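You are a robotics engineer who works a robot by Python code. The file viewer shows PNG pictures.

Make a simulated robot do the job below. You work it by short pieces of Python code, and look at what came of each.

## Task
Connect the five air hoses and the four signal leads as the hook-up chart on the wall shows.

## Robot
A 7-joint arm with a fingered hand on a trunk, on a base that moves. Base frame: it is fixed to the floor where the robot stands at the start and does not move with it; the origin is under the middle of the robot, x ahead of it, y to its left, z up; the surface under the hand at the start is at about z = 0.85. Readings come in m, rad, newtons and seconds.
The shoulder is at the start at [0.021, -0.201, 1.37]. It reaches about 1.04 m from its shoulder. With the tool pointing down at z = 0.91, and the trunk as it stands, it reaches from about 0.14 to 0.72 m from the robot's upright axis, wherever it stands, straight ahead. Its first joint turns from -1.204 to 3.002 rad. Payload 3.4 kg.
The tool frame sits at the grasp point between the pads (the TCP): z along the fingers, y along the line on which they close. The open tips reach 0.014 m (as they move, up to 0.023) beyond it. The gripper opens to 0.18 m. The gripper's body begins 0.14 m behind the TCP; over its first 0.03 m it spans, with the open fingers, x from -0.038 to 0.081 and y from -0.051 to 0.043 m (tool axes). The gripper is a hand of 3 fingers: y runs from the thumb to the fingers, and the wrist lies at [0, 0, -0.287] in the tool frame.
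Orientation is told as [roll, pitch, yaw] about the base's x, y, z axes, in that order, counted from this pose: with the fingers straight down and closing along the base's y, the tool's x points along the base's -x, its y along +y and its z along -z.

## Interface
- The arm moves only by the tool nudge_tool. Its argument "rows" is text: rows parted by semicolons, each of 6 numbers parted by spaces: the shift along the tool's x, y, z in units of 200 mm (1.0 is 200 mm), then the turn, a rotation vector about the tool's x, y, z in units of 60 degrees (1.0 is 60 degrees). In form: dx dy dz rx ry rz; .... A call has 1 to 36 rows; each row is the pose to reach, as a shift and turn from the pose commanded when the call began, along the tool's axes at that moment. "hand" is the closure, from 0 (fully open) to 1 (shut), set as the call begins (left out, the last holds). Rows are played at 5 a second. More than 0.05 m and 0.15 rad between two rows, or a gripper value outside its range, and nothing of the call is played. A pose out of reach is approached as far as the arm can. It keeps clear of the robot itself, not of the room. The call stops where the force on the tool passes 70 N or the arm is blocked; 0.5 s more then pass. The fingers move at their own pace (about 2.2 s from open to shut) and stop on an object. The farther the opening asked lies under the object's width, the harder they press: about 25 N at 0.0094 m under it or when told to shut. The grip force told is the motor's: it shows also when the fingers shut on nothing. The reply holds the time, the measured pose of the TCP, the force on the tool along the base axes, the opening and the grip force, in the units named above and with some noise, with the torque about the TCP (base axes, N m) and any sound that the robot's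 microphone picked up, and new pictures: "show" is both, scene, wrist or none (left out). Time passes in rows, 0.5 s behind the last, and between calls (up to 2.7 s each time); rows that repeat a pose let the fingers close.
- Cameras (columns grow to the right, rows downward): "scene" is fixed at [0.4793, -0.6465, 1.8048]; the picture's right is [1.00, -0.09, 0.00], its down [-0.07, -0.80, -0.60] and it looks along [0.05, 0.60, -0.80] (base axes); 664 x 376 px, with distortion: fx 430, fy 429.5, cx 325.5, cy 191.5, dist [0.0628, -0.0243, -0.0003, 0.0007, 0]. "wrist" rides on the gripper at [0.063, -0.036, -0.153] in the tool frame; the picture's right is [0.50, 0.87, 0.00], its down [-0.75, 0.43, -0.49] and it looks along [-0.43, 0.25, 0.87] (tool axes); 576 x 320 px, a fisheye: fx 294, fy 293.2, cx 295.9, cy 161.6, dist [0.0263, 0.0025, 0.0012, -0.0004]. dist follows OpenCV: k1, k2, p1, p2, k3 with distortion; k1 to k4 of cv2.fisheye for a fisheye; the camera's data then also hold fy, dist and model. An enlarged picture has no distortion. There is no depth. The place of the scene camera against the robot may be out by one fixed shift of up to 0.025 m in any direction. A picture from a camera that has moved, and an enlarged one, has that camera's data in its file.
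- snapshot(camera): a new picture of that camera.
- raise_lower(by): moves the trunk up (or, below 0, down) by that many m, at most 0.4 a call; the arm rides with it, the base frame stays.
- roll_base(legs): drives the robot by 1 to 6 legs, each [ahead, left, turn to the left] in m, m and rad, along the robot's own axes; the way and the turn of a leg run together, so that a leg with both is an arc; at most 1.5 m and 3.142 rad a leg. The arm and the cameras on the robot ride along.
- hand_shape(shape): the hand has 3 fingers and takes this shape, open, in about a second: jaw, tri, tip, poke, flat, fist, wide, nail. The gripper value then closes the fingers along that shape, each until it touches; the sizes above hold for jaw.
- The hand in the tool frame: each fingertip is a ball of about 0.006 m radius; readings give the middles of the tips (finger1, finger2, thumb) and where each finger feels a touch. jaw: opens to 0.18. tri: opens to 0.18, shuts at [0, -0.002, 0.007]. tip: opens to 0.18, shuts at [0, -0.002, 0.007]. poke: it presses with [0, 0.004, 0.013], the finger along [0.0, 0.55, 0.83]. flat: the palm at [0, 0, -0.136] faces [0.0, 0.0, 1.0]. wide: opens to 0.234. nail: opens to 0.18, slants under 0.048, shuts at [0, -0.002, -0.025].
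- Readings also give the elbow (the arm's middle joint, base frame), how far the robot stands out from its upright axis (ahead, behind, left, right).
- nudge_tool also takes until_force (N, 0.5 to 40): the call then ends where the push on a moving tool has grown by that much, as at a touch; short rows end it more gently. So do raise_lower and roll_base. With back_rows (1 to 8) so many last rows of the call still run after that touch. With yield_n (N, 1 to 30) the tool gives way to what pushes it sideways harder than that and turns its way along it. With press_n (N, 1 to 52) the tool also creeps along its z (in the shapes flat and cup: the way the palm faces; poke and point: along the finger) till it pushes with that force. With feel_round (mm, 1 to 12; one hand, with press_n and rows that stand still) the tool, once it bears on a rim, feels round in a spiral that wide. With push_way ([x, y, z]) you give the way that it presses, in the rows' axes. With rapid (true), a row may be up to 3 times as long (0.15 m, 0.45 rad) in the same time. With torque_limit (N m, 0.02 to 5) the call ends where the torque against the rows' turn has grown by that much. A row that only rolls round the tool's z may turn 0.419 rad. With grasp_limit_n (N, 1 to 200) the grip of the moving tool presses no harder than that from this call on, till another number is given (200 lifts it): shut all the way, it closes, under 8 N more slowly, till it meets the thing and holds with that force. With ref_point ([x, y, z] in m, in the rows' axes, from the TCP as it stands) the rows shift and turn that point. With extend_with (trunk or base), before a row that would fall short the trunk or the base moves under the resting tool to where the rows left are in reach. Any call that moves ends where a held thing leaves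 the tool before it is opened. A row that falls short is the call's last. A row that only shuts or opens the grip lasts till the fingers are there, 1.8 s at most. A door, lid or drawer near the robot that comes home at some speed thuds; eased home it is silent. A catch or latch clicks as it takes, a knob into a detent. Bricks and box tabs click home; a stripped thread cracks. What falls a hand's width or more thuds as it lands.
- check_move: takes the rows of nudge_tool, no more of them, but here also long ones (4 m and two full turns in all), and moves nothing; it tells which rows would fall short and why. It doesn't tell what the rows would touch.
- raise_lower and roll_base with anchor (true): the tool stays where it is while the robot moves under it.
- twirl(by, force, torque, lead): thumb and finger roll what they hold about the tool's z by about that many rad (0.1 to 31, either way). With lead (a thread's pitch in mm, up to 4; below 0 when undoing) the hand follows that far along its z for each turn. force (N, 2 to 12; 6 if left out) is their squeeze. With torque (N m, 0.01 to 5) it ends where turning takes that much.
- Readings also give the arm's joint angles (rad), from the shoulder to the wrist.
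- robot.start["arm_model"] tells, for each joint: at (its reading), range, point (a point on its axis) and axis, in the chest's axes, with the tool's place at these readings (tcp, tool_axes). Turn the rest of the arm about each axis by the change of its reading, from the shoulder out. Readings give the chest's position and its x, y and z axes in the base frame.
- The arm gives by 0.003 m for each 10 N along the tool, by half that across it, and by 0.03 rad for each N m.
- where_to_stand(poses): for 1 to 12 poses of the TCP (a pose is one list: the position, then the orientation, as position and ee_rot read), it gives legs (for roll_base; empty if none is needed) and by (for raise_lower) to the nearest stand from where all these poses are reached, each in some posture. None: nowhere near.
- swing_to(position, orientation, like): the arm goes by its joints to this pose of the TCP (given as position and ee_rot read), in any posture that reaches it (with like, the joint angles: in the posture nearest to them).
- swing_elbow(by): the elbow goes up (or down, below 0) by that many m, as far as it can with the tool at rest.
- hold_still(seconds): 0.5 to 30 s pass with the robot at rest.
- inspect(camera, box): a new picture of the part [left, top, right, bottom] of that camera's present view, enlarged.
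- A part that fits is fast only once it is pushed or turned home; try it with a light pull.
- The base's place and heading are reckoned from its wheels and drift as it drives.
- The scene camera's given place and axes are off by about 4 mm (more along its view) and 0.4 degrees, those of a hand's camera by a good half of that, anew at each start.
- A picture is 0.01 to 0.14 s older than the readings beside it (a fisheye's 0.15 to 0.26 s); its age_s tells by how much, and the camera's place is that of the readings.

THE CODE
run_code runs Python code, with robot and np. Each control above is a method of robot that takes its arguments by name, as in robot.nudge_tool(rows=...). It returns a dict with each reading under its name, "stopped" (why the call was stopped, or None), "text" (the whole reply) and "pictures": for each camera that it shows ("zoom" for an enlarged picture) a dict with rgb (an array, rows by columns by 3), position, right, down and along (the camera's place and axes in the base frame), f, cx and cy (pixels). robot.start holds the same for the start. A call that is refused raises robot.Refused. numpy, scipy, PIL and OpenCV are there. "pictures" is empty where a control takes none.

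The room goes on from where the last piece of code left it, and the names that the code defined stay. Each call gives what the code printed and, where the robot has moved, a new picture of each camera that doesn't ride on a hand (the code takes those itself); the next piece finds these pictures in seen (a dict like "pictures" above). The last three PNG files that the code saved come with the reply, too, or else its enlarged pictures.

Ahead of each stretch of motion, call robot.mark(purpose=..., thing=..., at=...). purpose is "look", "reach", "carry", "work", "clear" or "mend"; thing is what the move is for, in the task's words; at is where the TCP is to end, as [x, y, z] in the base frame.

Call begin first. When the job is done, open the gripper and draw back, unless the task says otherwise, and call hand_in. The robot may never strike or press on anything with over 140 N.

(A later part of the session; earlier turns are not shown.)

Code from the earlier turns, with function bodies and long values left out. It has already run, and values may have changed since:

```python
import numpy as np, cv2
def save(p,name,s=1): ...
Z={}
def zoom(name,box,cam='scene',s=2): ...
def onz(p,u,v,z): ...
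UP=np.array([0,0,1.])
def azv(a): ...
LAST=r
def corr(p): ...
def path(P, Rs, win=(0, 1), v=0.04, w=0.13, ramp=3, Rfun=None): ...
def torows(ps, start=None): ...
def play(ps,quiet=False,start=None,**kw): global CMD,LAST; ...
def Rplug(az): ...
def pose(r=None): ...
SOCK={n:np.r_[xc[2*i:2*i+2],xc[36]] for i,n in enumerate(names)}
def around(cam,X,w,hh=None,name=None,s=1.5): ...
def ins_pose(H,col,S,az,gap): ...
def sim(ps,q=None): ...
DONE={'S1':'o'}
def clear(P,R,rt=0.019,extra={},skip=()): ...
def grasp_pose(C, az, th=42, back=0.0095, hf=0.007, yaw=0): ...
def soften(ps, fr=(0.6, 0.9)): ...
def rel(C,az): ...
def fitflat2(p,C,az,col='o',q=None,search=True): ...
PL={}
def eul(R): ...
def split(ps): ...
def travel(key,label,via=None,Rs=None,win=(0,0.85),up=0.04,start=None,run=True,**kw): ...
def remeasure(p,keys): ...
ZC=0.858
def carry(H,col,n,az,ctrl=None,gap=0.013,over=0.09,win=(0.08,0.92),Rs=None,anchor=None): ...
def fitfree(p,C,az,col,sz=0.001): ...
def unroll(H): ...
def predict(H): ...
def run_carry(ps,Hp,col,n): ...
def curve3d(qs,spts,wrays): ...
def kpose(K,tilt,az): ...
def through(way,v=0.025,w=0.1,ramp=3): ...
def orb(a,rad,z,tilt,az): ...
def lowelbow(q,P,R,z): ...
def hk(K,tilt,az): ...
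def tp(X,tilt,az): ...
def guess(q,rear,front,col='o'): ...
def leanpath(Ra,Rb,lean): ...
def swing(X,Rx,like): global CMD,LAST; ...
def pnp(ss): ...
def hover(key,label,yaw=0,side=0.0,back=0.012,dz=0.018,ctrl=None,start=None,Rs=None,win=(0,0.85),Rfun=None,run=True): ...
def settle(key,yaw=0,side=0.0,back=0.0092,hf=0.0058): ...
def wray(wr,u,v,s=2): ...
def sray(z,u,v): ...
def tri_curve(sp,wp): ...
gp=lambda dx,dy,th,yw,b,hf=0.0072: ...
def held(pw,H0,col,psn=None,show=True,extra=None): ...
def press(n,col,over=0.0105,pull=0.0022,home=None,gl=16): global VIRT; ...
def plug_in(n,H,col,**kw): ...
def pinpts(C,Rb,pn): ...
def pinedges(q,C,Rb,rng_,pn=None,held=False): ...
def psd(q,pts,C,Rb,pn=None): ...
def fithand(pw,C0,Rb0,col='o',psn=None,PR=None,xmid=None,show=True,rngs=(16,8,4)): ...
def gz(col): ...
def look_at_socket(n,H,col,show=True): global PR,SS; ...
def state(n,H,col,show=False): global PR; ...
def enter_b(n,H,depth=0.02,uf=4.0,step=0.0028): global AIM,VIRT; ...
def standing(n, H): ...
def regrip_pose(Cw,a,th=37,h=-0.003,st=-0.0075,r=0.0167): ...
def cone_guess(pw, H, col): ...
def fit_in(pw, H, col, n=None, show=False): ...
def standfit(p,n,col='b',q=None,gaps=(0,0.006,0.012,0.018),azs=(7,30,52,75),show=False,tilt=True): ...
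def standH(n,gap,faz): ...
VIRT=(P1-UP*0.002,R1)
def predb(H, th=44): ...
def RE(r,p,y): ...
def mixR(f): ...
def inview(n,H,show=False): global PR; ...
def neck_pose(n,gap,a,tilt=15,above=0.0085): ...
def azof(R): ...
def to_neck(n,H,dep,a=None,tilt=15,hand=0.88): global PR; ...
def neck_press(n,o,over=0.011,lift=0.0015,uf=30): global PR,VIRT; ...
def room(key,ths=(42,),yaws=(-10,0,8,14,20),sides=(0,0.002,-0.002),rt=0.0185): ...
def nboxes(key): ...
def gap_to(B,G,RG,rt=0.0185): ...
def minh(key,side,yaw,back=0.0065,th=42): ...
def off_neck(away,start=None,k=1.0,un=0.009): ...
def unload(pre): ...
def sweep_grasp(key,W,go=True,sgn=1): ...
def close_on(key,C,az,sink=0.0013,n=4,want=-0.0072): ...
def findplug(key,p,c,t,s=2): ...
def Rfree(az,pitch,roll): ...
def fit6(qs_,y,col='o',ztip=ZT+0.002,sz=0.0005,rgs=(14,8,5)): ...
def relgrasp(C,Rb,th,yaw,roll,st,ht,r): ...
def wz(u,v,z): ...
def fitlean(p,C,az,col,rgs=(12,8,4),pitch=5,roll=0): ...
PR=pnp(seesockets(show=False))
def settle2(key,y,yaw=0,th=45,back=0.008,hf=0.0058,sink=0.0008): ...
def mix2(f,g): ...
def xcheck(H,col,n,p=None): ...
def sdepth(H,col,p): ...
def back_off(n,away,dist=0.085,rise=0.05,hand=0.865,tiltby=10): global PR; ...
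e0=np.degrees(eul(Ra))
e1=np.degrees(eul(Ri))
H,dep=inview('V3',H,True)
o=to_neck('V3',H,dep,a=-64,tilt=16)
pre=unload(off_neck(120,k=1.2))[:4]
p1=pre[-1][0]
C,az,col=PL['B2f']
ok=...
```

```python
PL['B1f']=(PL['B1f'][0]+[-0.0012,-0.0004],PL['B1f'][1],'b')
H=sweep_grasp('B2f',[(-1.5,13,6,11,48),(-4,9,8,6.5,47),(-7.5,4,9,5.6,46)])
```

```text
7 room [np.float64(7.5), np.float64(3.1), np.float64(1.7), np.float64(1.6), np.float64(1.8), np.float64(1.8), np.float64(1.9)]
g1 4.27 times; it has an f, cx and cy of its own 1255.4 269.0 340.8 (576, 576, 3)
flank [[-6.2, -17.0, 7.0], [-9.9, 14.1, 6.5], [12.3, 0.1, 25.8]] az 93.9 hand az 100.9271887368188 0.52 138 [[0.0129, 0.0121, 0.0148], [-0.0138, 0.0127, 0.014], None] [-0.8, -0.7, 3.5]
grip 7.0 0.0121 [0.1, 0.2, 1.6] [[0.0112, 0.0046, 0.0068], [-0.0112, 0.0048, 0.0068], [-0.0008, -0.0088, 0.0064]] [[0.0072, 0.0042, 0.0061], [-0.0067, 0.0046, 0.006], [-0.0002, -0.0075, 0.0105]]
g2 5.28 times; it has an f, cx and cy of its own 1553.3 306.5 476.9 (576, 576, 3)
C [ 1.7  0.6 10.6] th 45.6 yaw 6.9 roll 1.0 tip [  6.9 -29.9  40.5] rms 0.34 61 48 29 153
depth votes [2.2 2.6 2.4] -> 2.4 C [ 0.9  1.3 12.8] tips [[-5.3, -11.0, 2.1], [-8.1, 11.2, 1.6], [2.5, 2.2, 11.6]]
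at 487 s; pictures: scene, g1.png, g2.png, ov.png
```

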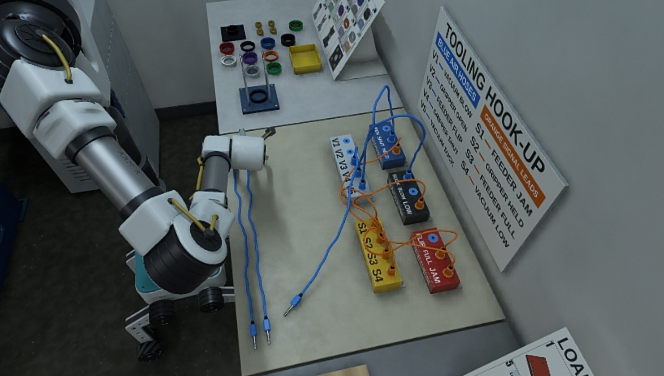

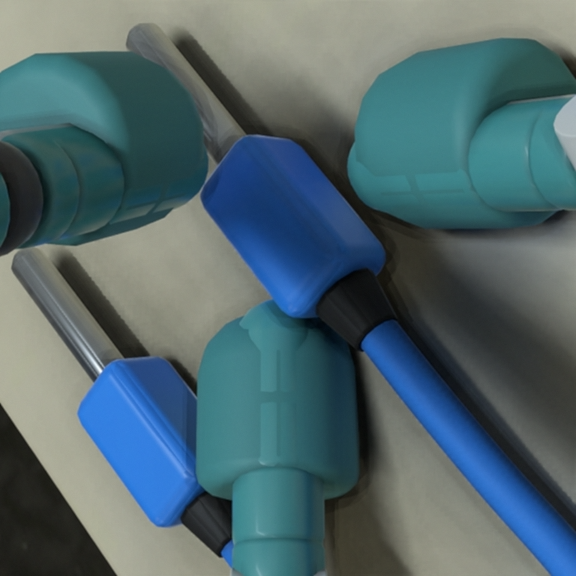

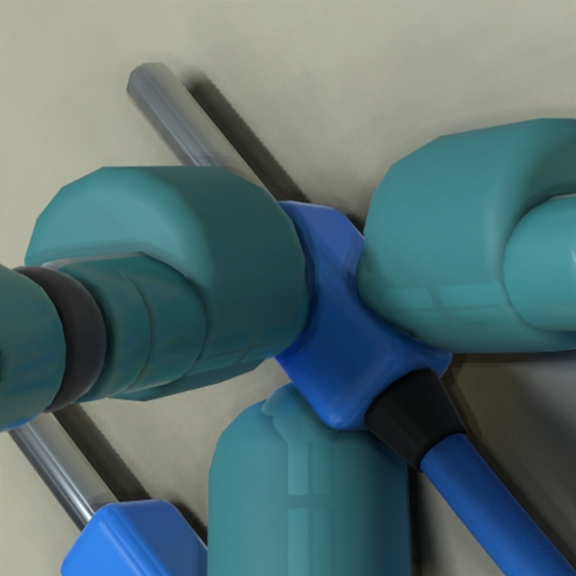

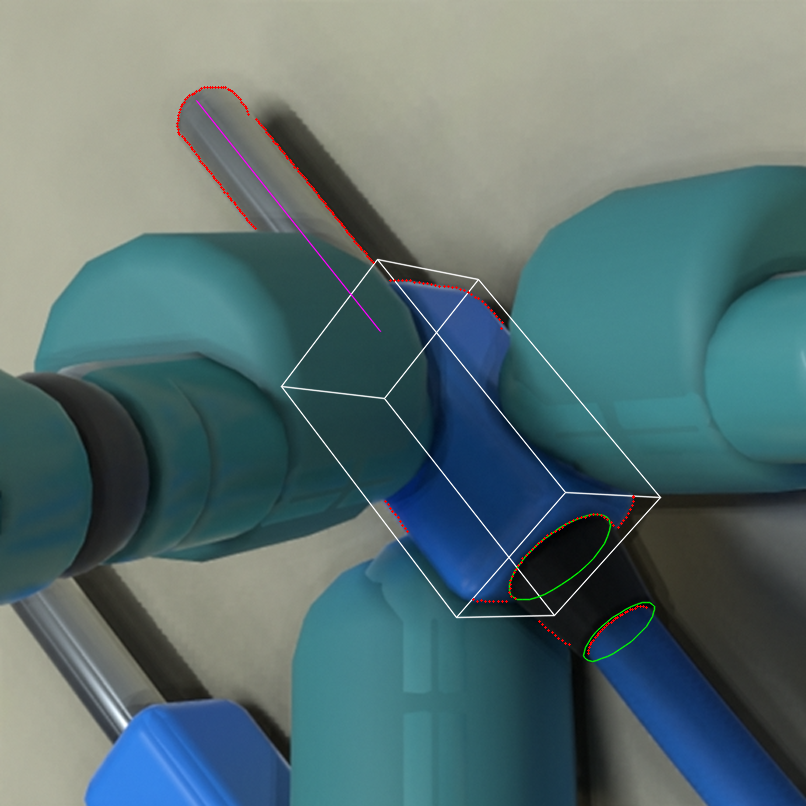

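```python
def far_to(n,H,a=-62,th=48,top=1.055):
    global e0,e1
    Hp=predb(H,th);Pi,Ri=ins_pose(Hp,'b',SOCK[n],a,0.016);p0,Ra=pose();e0=np.degrees(eul(Ra));e1=np.degrees(eul(Ri));print(e0,e1,Pi)
    m=lambda f,z:np.r_[(p0+(Pi-p0)*f)[:2],z]
    way=[(p0,Ra),(p0+np.array([0.008,-0.006,0.035]),mix2(0.02,0.12)),(m(0.32,0.99)-[0,0.008,0],mix2(0.3,0.85)),(m(0.68,top),mix2(0.68,1.1)),(Pi+np.array([-0.012,0.004,0.075]),mix2(0.96,1.02)),(Pi+np.array([0,0,0.03]),Ri),(Pi,Ri)]
    ps=soften(through(way,v=0.036,w=0.13),(0.85,));t=robot.check_move(rows=torows(ps)[0])['text'];s_=sim(ps);print(len(ps),t[:22],s_[-1].round(2),s_[:,5].max(),s_[:,6].max(),min(clear(*x,0.011) for x in ps))
    if 'every row' in t and s_[:,5].max()<-0.25 and s_[:,6].max()<2.98:
        H=run_carry(ps,Hp,'b',n);xcheck(H,'b',n);return H
    print(t);return H
H=far_to('V2',H)
```

```text
[ -44.206    -0.0746 -169.279 ] [  48.       -6.8998 -152.    ] [0.643  0.192  0.9585]
19 every row is in reach
 [ 1.47 -0.03 -2.14  1.3   1.3  -1.78  2.61  0.    0.45  0.09  1.32] -0.5252060703285976 2.8010574535305555 (np.float64(39.0), 'plug V3')
time: 491.7 | position: [0.6423, 0.1955, 0.9596] | ee_rot: [0.844, -0.117, -2.654] | force: [0.9, 0.4, 0.5] | torque: [0.01, 0.01, -0.03] | width: 0.0102 | gripper_force: 7.1 | fingertips: [[0.0113, 0.0049, 0.0072], [-0.0113, 0.0064, 0.0076], [-0.0001, -0.0057, 0.0066]] | touch: [[0.0072, 0.0053, 0.0075], [-0.0076, 0.0061, 0.0081], [-0.0004, -0.0036, 0.0092]] | joint angles: [1.489, -0.054, -2.166, 1.307, 1.328, -1.775, 2.635] | joints allow a turn about the tool's z of: [0.524, -5.585]
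  n 19 err [-0.5382  2.087   1.0011] [-0.1786 -0.3823  0.0142] stopped None
g2 5.28 times; it has an f, cx and cy of its own 1553.3 306.5 476.9 (576, 576, 3)
pnp [-0.2  2.7  2.2 -0.1  1.3  0. ] rms 0.62 ['V1', 'V2', 'V3', 'SUCK', 'BLOW'] dP [-1.8 -2.7  1.2]
C [ 1.9  1.4 12. ] th 49.1 yaw 5.6 roll 0.0 tip [  6.1 -30.9  40. ] rms 0.57 24 68 4 141
depth votes [2.2 3.4 3.2] -> 3.1 C [ 0.8  2.3 14.7] tips [[-5.8, -11.1, 4.0], [-8.9, 11.3, 2.7], [0.7, 1.0, 11.4]]
tip-V2 [-2.9 -1.3 17.8] dir [-0.022  0.002 -1.   ]
at 492 s; pictures: scene, ov.png, h2.png, ov2.png
```

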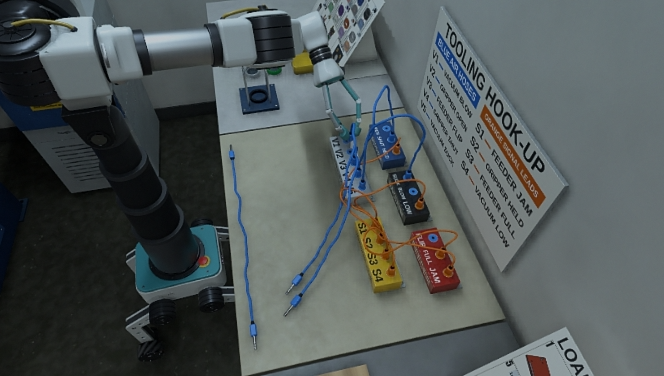

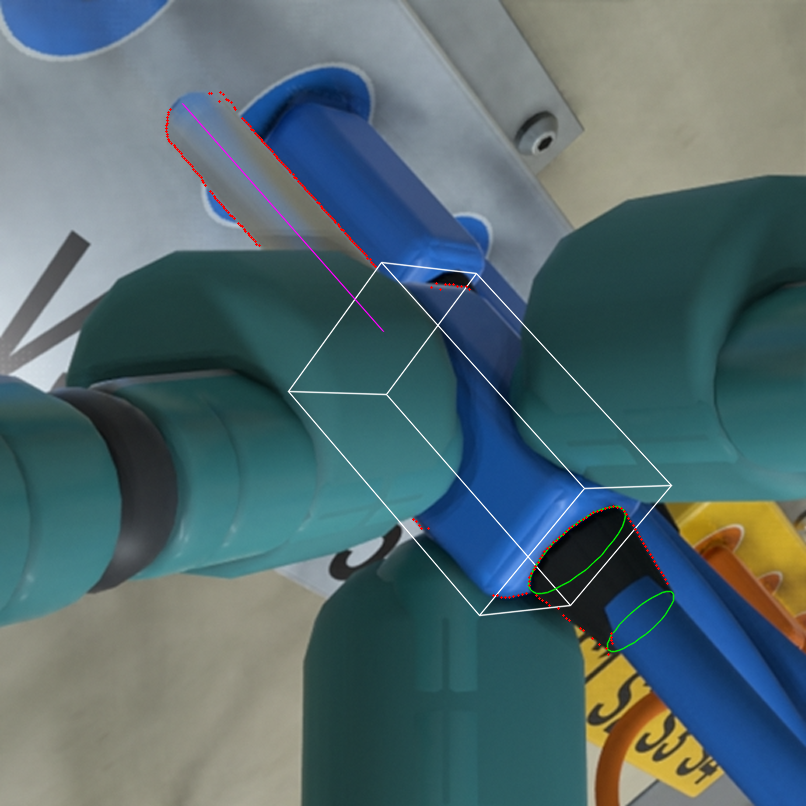

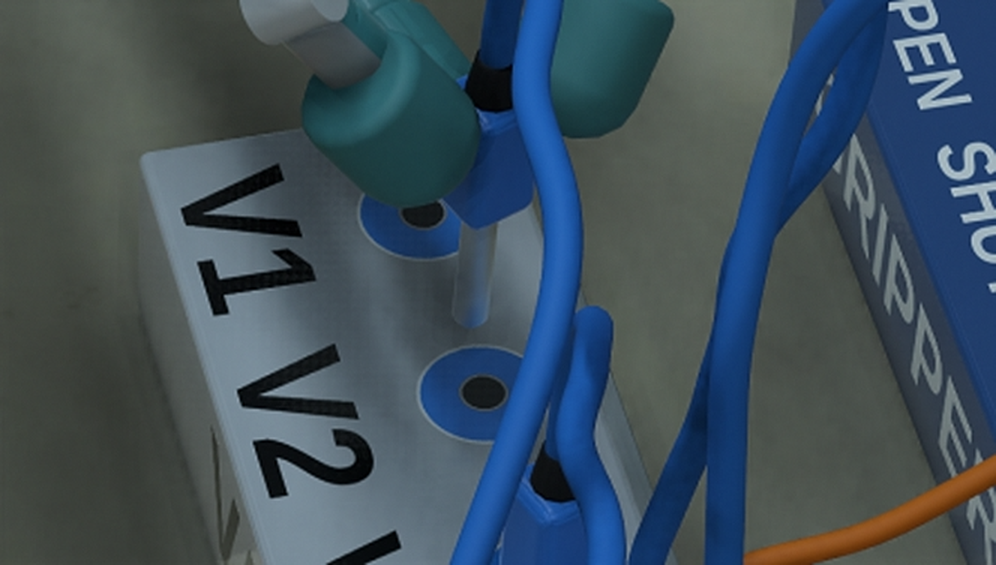

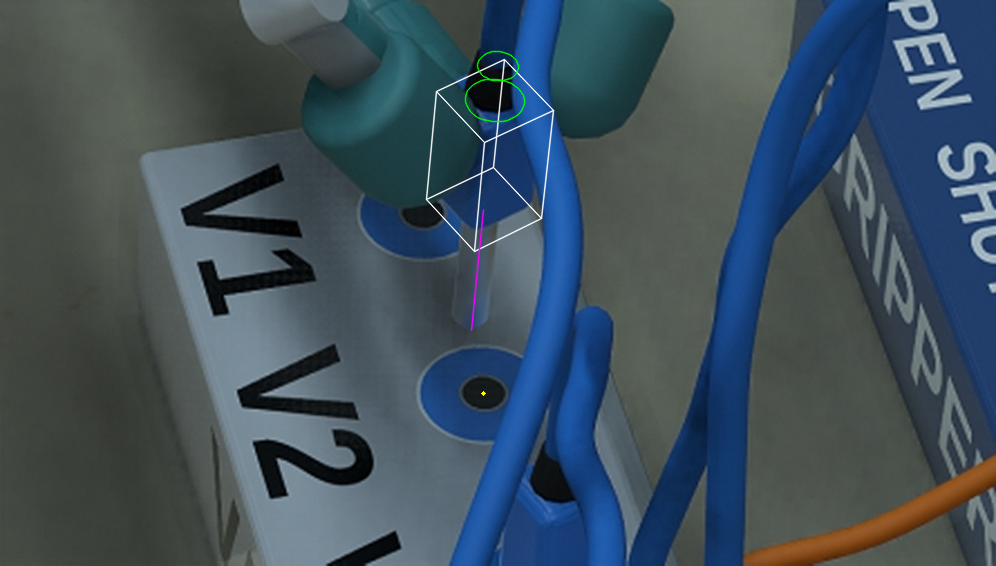

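```python
H=sdepth(H,'b',Z['h2'])
r=enter_b('V2',H,depth=0.017,uf=4.0)
H,dep=inview('V2',H,True);p=around('scene',SOCK['V2']+UP*0.03,70,name='h2',s=1.5);o=standfit(p,'V2',gaps=(0.03-dep,),azs=(10,28,45))
```

```text
scene depth fix [-1.6  0.1] rms 0.59 20 12
enter: force [-0.5, -0.2, -2.4] heard None stopped stopped in row 10: the force on the tool changed by as much as was asked; the commanded pose now lies on the row's line, as far along as the tool got [[0.0113, 0.0049, 0.0072], [-0.0113, 0.0064, 0.0076], [-0.0001, -0.0057, 0.0066]]
pnp [-2.2  2.2  1.9  0.   5.6  0.1] rms 0.60 ['V1', 'V2', 'HELD', 'SUCK', 'BLOW', 'LOW'] dP [-2.4 -2.   0.1]
g2 5.07 times; it has an f, cx and cy of its own 1490.5 266.1 403.0 (576, 576, 3)
depth 14.5 body off [ 0.1 -0.4] dir [-0.004  0.011 -1.   ] tips [[-5.3, -10.7, 3.0], [-8.4, 11.7, 1.5], [1.3, 1.5, 10.2]] rms 0.22 26 58 25
V2 gap under plug mm 16.4 xy [-0.  0.] face az 20.6 edge pts 29
at 494 s; pictures: scene, g2.png, ov.png, h2.png
```

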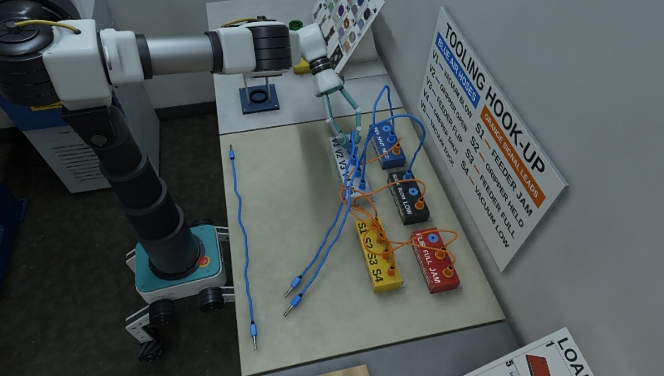

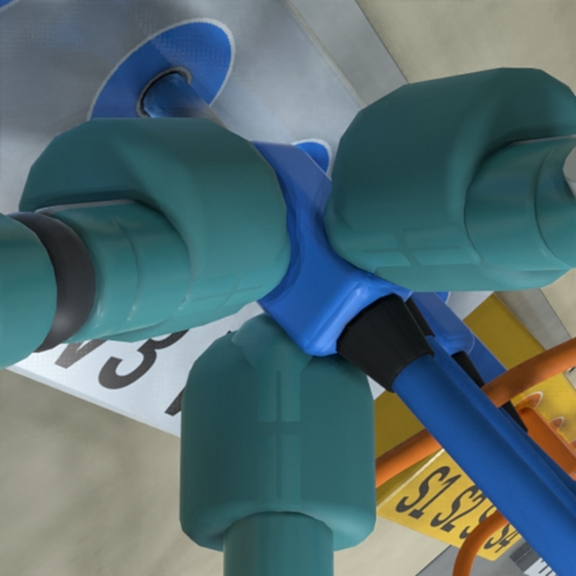

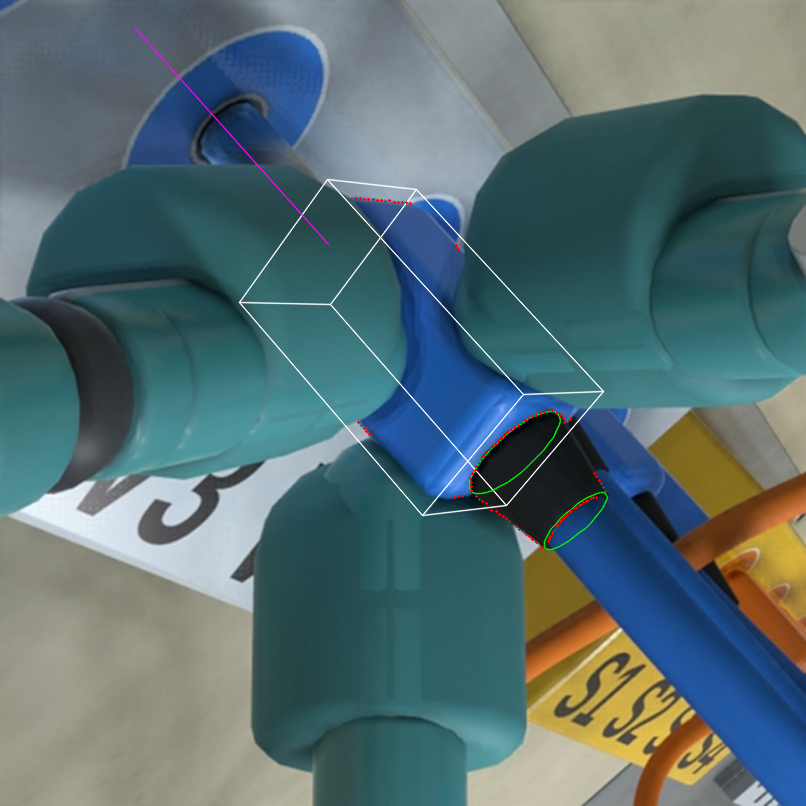

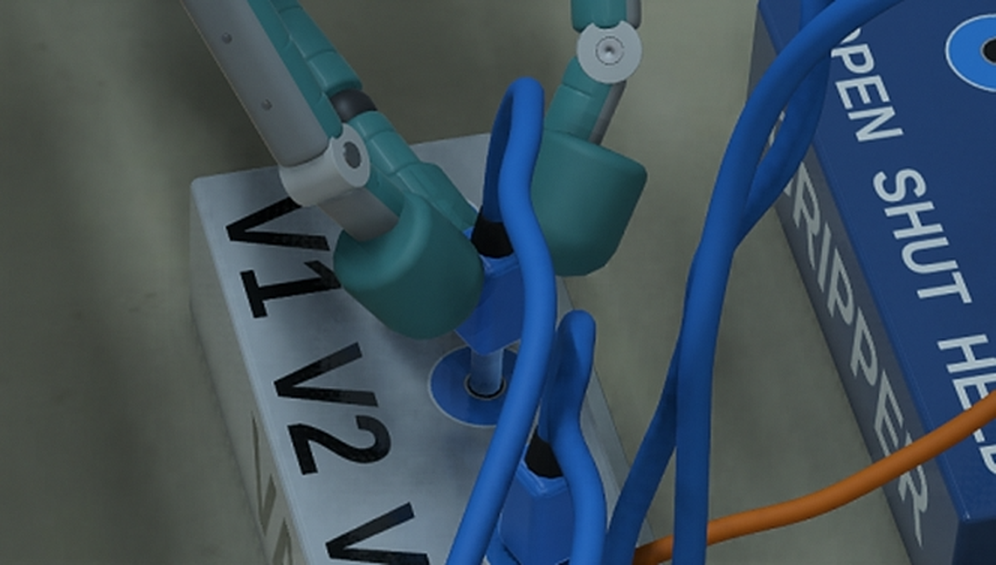

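```python
def neck_home(n,H,dep,a=None,tilt=14,**kw):
    o=to_neck(n,H,dep,a=a,tilt=tilt)
    if o is None: return
    d=o[2]-PR[0]
    if np.linalg.norm(d[:2])<0.0026 and abs(d[2])<0.003 and 0.008<o[1]<0.021 and LAST['width']>0.016:
        r=neck_press(n,o,lift=max(0.0012,-d[2]),**kw);tz=(PR[0]+PR[1]@np.array([0,0,0.007]))[2]-SOCK[n][2]
        if 'snap' in str(r.get('heard')) and 'pop' not in str(r.get('heard')) and tz<0.0352: DONE[n]='b';print(n,'home')
    else: print('not pressed')
    return o
o=neck_home('V2',H,0.014,a=-64,tilt=14)
zoom('z1',[260,230,380,330],'scene',2)
```

```text
10 every row is in reach
 [ 1.53  0.39 -1.93  1.61  1.37 -1.4   2.57  0.    0.47 -0.07  1.35] (np.float64(7.2), 'V')
[0.7, 0.9, -0.8] 0.0216 None None
drop HELD 4.9
pnp [-0.5  1.6 -0.1 -9.7  1.6  0.2] rms 0.76 ['V1', 'SUCK', 'BLOW', 'LOW'] dP [-2.  -1.9  1.8]
g2 4.64 times; it has an f, cx and cy of its own 1362.8 267.7 369.1 (576, 576, 3)
depth 12.9 body off [ 0.8 -0.8] dir [-0.02   0.022 -1.   ] tips [[-25.0, -14.7, -5.4], [-25.6, 15.4, -4.0], [-18.8, -0.1, 18.8]] rms 0.30 82 60 29
still to go [ 0.6 -1.7 -1.8]
force [-2.5, 0.5, 20.9] heard snap stopped None grip 14.6 [[0.0061, 0.0034, 0.0077], [-0.0072, 0.0059, 0.0073], [-0.0004, -0.0047, 0.0059]]
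drop HELD 3.2
pnp [-2.1  2.3  0.7 -1.   1.3 -3.1] rms 0.56 ['V1', 'SUCK', 'BLOW', 'LOW', 'S1'] dP [-3.  -0.9  0.5]
tips over the block, mm 33.0
g2 5.61 times; it has an f, cx and cy of its own 1650.8 263.9 384.8 (576, 576, 3)
V2 home
z1 3.79 times; it has an f, cx and cy of its own 1631.3 352.7 -146.1 (377, 664, 3)
at 501 s; pictures: scene, g2.png, h2.png, z1.png
```

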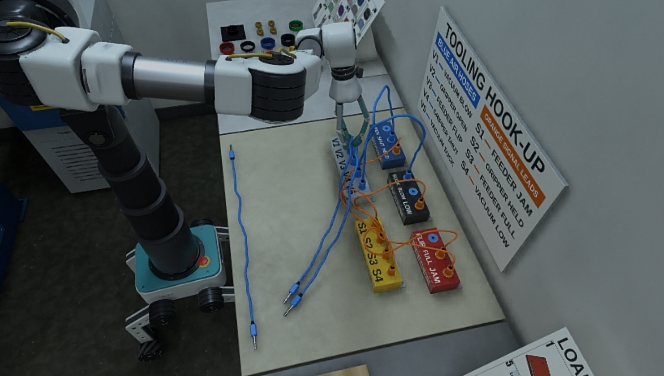

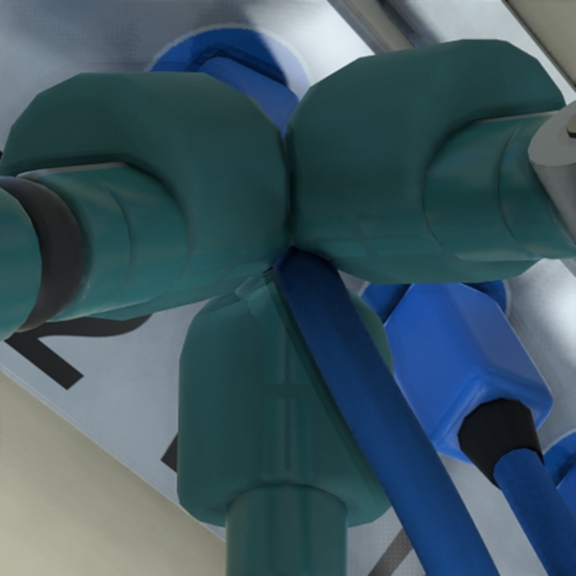

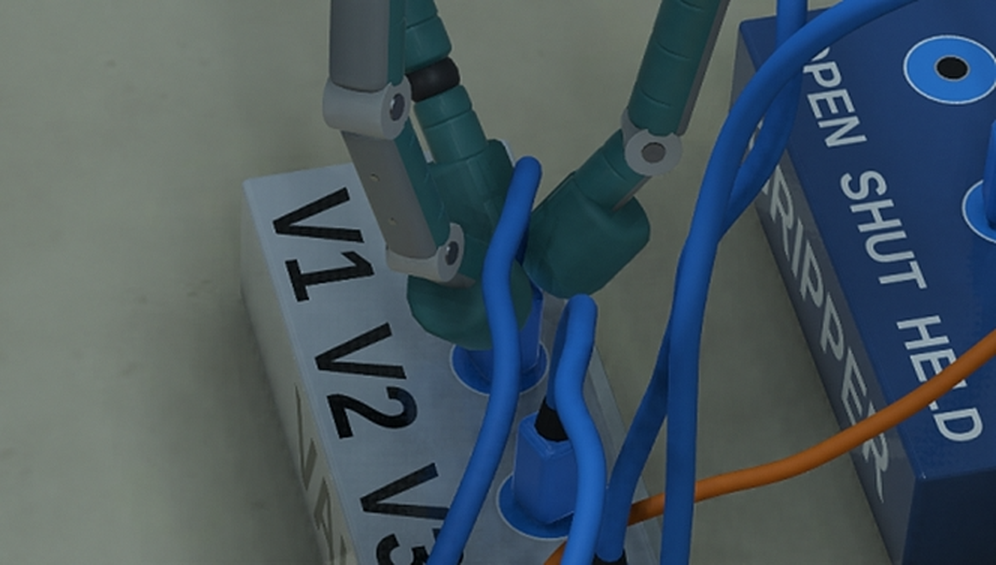

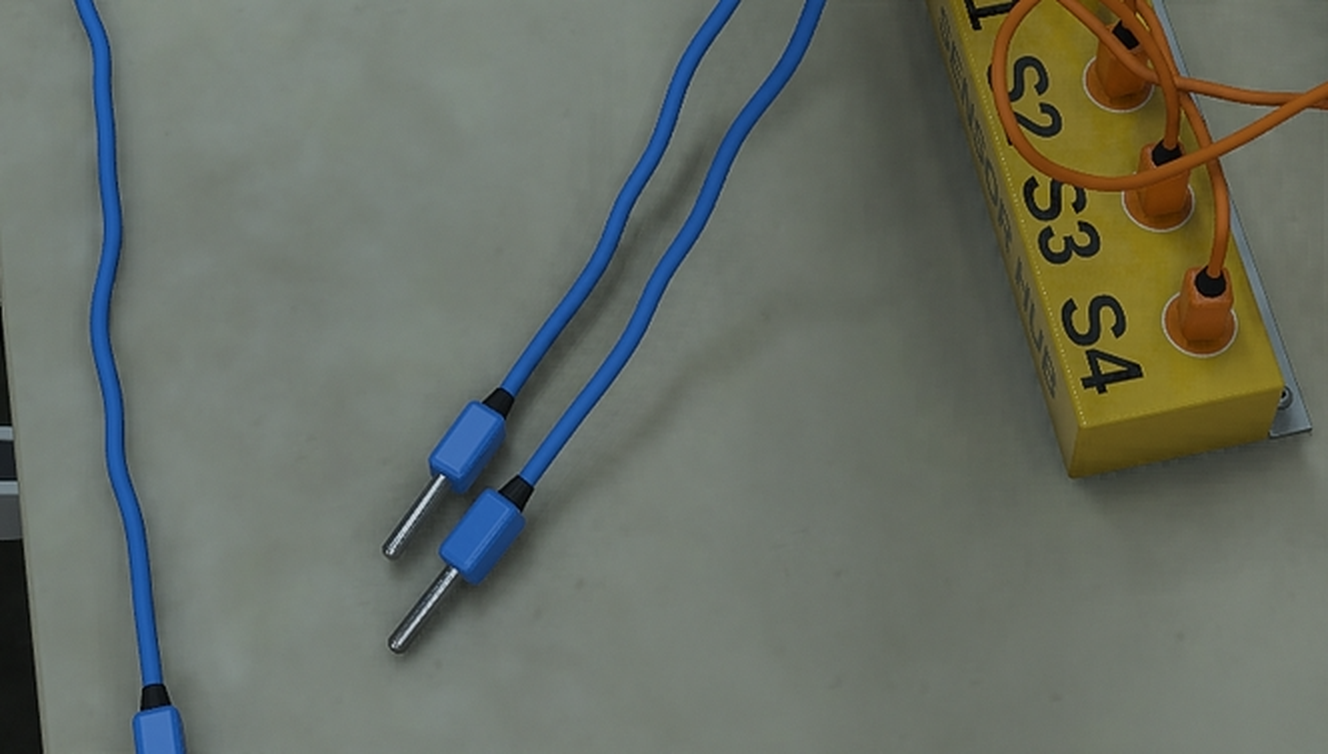

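```python
findplug('B2n',Z['z1'],(467,445),(390,552));findplug('B3n',Z['z1'],(483,535),(397,645))
p=around('scene',np.r_[PL['B2n'][0],ZC],60,name='z2',s=1.5);y2=fitlean(p,*PL['B2n'][:2],'b');y3=fitlean(p,*PL['B3n'][:2],'b')
PL['B2n']=(y2[:2],y2[3]*1000,'b');PL['B3n']=(y3[:2],y3[3]*1000,'b');print((y3[:3]-y2[:3])@Rplug(y2[3]*1000)*1000)
zoom('z3',[300,130,400,270],'scene',2)
```

```text
B2n [ 0.4644 -0.2085] -128.1 0.21 95 moved [-0.  -0.5]
B3n [ 0.4677 -0.2382] -133.9 1.82 86 moved [ 0.  -0.2]
lean fit [ 0.4647 -0.2095  0.8606] [-133.4   16.3   -1.3] rms 0.68 86 23 12
lean fit [ 0.4675 -0.2396  0.8612] [-135.6   15.6   13.7] rms 0.29 90 37 13
[19.9271 22.7868  0.6077]
z3 2.69 times; it has an f, cx and cy of its own 1158.4 266.1 165.4 (377, 664, 3)
at 501 s; pictures: z2.png, ov.png, z3.png
```

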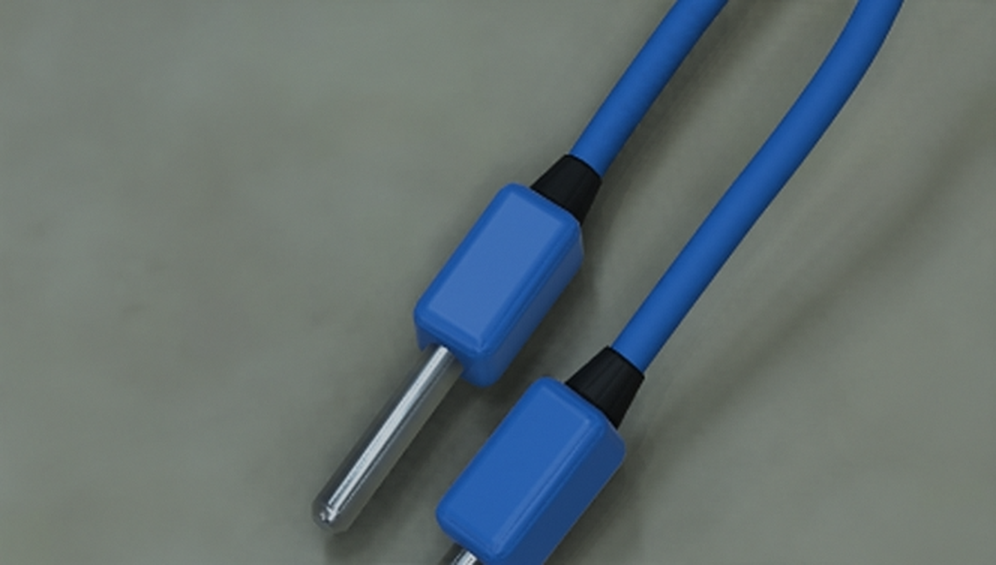

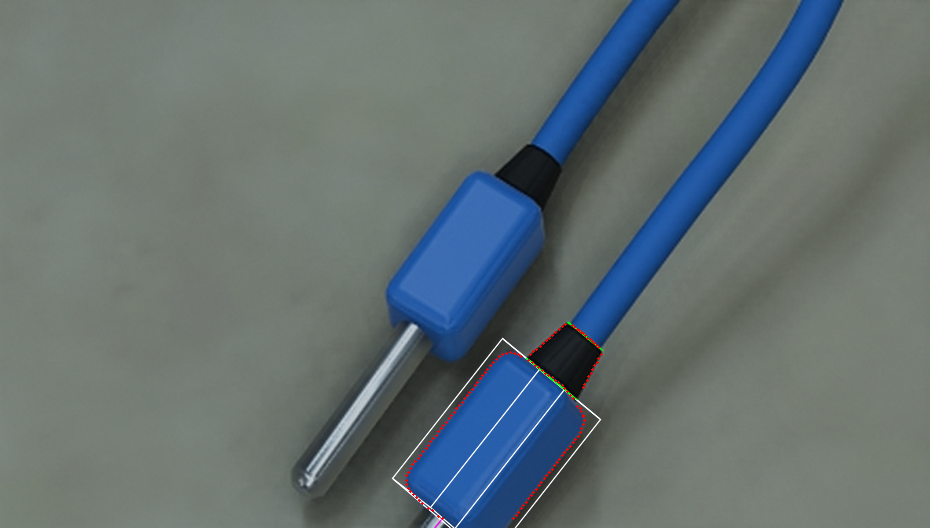

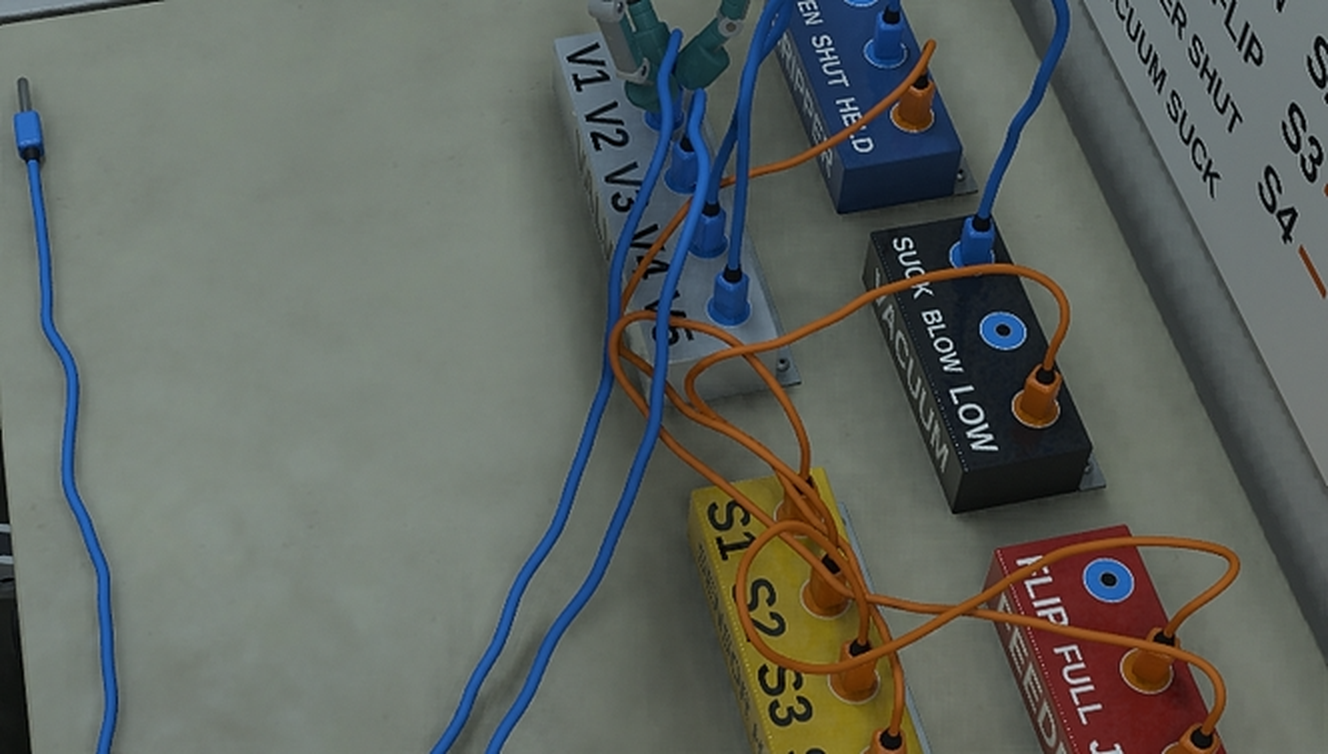

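```python
PL['B2n']=(np.array([0.4644,-0.2085]),-128.1,'b')
pre=unload(off_neck(120,k=1.2))[:4];p1=pre[-1][0];C,az,col=PL['B2n'];G1=np.r_[C,0.885]
ok=hover('B2n','free plug of the V2 air hose',yaw=18,side=-0.002,back=0.003,th=50,dz=0.024,pre=pre,start=VIRT,ctrl=[p1+np.array([-0.04,0.06,0.09]),np.array([0.44,0.16,1.10]),G1+np.array([-0.02,0.03,0.17])],win=(0.12,0.88));print(ok)
```

```text
28 min clearance (np.float64(17.3), 'B3n')
[-0.2, 0.1, -0.2] None [1.436, 0.974, -2.159, 1.981, 1.246, -1.686, 0.096] [0.3664, -0.2793, 1.3255] None None
g1 3.66 times; it has an f, cx and cy of its own 1076.2 271.5 334.2 (576, 576, 3)
moved [0.9 1.2] az -128.1 rms 0.7 87 [[0.6, -17.6, 28.6], [-9.1, 14.9, 28.0], [16.1, 3.9, 47.1]]
True
at 507 s; pictures: scene, w.png, g1.png
```

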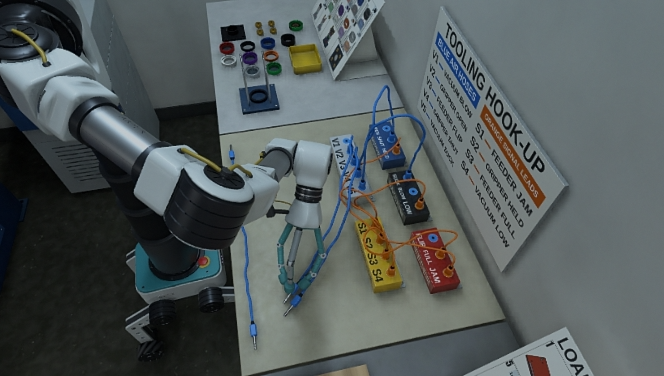

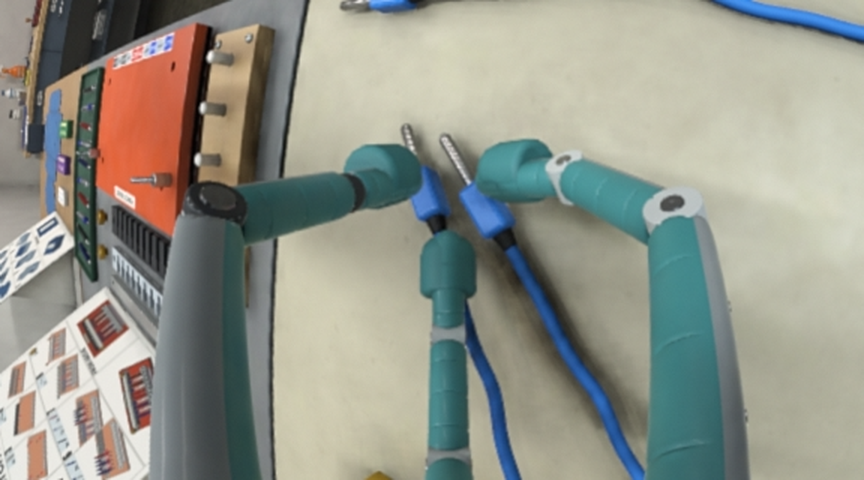

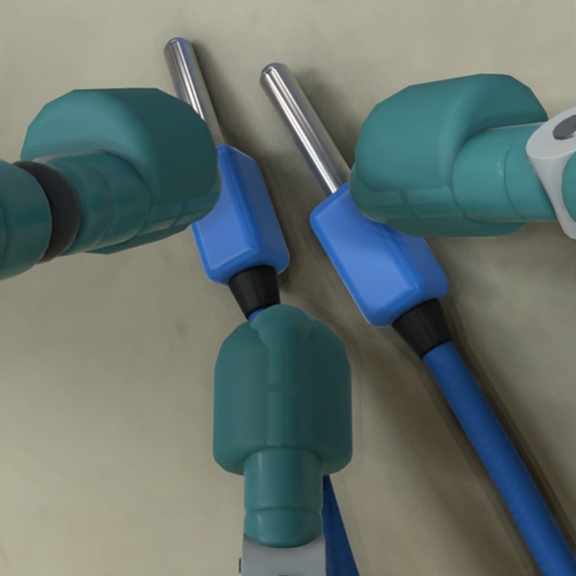

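```python
H=sweep_grasp('B2n',[(-2,18,3,14,50),(-8,16,4,9,49),(-15,9,7,6.3,47),(-22,-1,10,5.6,45)]);save(LAST['pictures']['wrist'],'w.png',1.5)
```

```text
10 room [np.float64(12.7), np.float64(8.0), np.float64(6.9), np.float64(10.8), np.float64(14.5), np.float64(16.8), np.float64(18.9), np.float64(20.7), np.float64(21.2), np.float64(21.3)]
g1 4.27 times; it has an f, cx and cy of its own 1255.4 269.0 340.8 (576, 576, 3)
flank [[-7.9, -20.2, 4.9], [-5.5, 11.5, 5.6], [11.4, -6.0, 24.3]] az -124.6 hand az -129.12327865554803 1.29 23 [[0.0139, 0.0111, 0.014], [-0.014, 0.0109, 0.0136], None] [0.6, -0.7, 0.6]
needs a correction
at 510 s; pictures: scene, g1.png, ov.png, w.png
```

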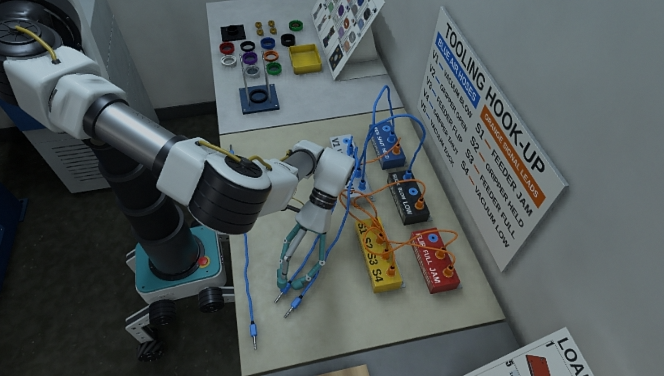

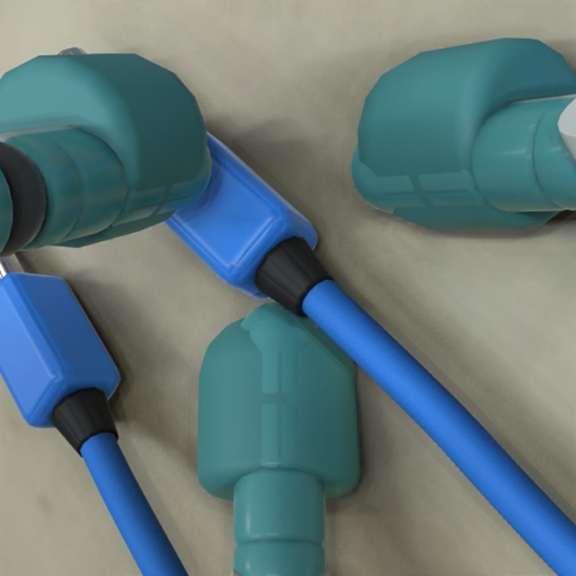

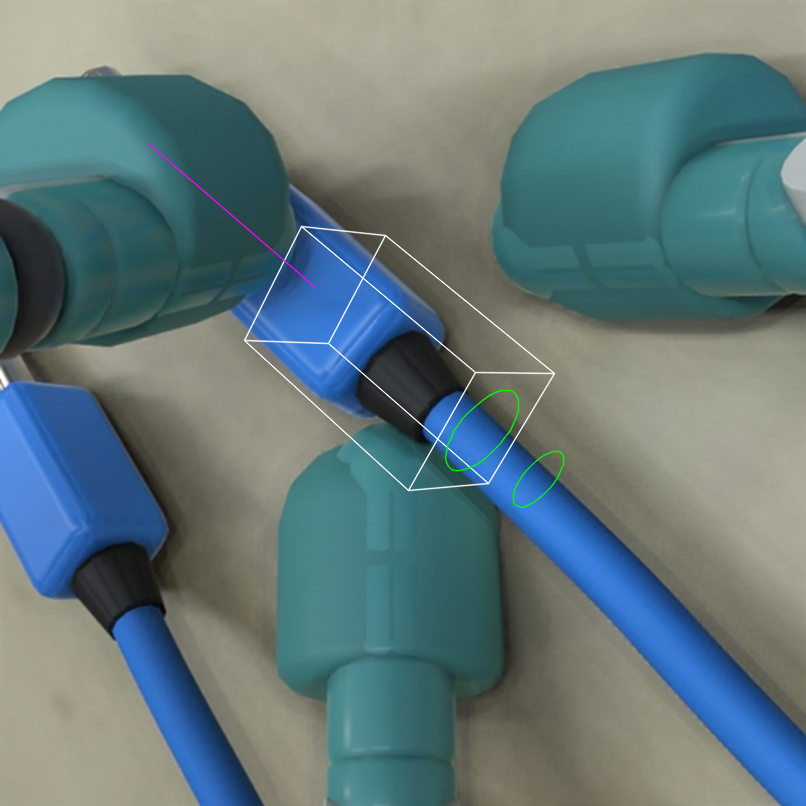

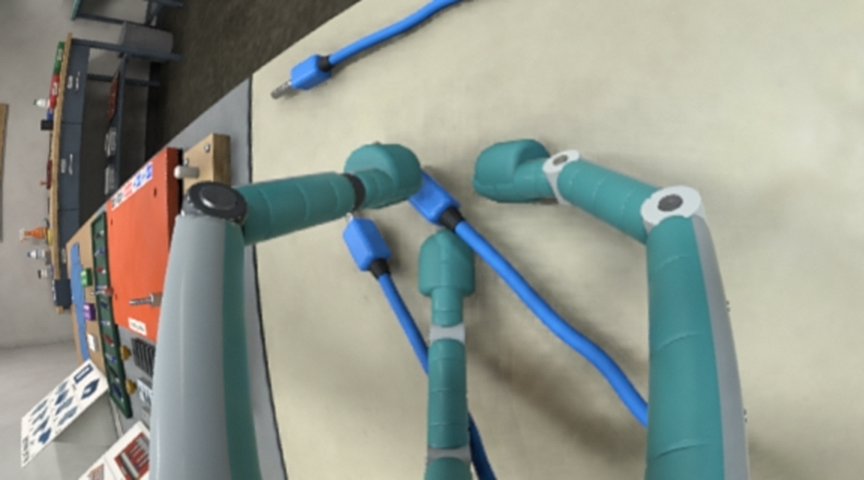

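```python
q=corr(Z['g1']);b=onz(q,285,268,ZC+0.001);t=onz(q,72,56,ZC-0.002);az=np.degrees(np.arctan2(*(t-b)[1::-1]));c=b+azv(az)*0.013;print(c,az)
y=fitlean(Z['g1'],c[:2],az,'b',pitch=3);print(rel(y[:2],y[3]*1000).tolist())
```

```text
[ 0.4461 -0.2021  0.859 ] -126.92568721257744
lean fit [ 0.4454 -0.2029  0.859 ] [-126.8    0.3   19.3] rms 0.52 96 50 24
[[-19.0, -21.3, 4.9], [-17.9, 10.5, 5.6], [-0.3, -6.4, 24.3]]
at 510 s; pictures: ov.png
```

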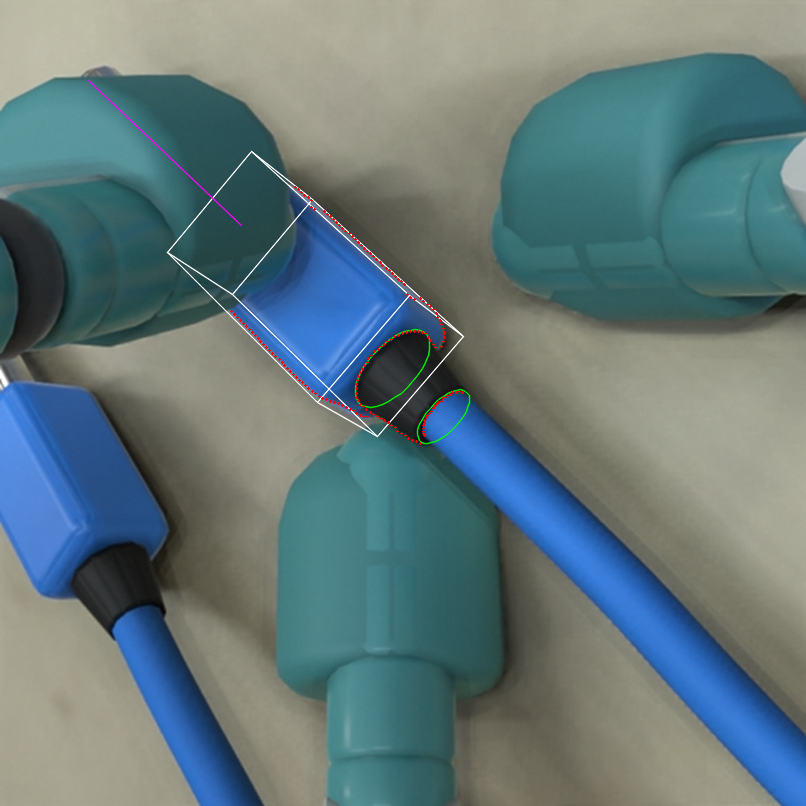

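```python
C,az=y[:2],y[3]*1000;PL['B2n']=(C,az,'b');G,RG=grasp_pose(C,az,45,back=0.008,hf=0.0058);P,R=pose();lat=np.cross(UP,azv(az));d=G-P
ps=soften(path([P,P+lat*(d@lat)*1.1+UP*0.001,G-azv(az)*0.004+UP*0.001,G],[R,RG],v=0.006,w=0.1,ramp=2),(0.85,))
r=play(ps,quiet=True,show='wrist');zoom('g1',[235,85,365,215],'wrist',1.0)
C2,az2,e,n=fitflat2(Z['g1'],C,az,'b');y=fitlean(Z['g1'],C2,az2,'b',pitch=1,roll=5);T=rel(y[:2],y[3]*1000);print(len(ps),e,n,T.tolist(),r.get('touch'),r['force'])
m=(T[0]+T[1])/2
if -10.5<m[0]<-4.5 and abs(m[1])<3.4 and m[2]<8.3 and abs(y[5])<0.012: H=close_on('B2n',y[:2],y[3]*1000,sink=0.002)
```

```text
g1 4.27 times; it has an f, cx and cy of its own 1255.4 269.0 340.8 (576, 576, 3)
lean fit [ 0.4484 -0.2058  0.8587] [-127.9   -0.3   11.9] rms 0.19 127 33 23
5 1.72 93 [[-9.4, -16.8, 6.8], [-9.1, 14.5, 8.0], [9.4, -1.3, 26.8]] None [-0.1, 0.2, -0.5]
grip 7.0 0.0112 [0.1, 0.4, 0.8] [[0.0119, 0.0064, 0.0072], [-0.0102, 0.0051, 0.0073], [0.0002, -0.0077, 0.0069]] [[0.0078, 0.0055, 0.0071], [-0.0054, 0.005, 0.007], [0.0001, -0.0038, 0.0089]]
g2 5.28 times; it has an f, cx and cy of its own 1553.3 306.5 476.9 (576, 576, 3)
C [ 1.9  1.1 12.1] th 42.9 yaw 1.0 roll 1.7 tip [  2.7 -28.2  43.6] rms 0.46 50 52 28 117
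depth votes [2.2 2.8 2. ] -> 2.2 C [ 1.1  1.7 14.1] tips [[-8.0, -10.9, 1.5], [-7.5, 11.3, 1.8], [1.1, 1.3, 11.7]]
at 512 s; pictures: scene, g1.png, g2.png, ov.png
```

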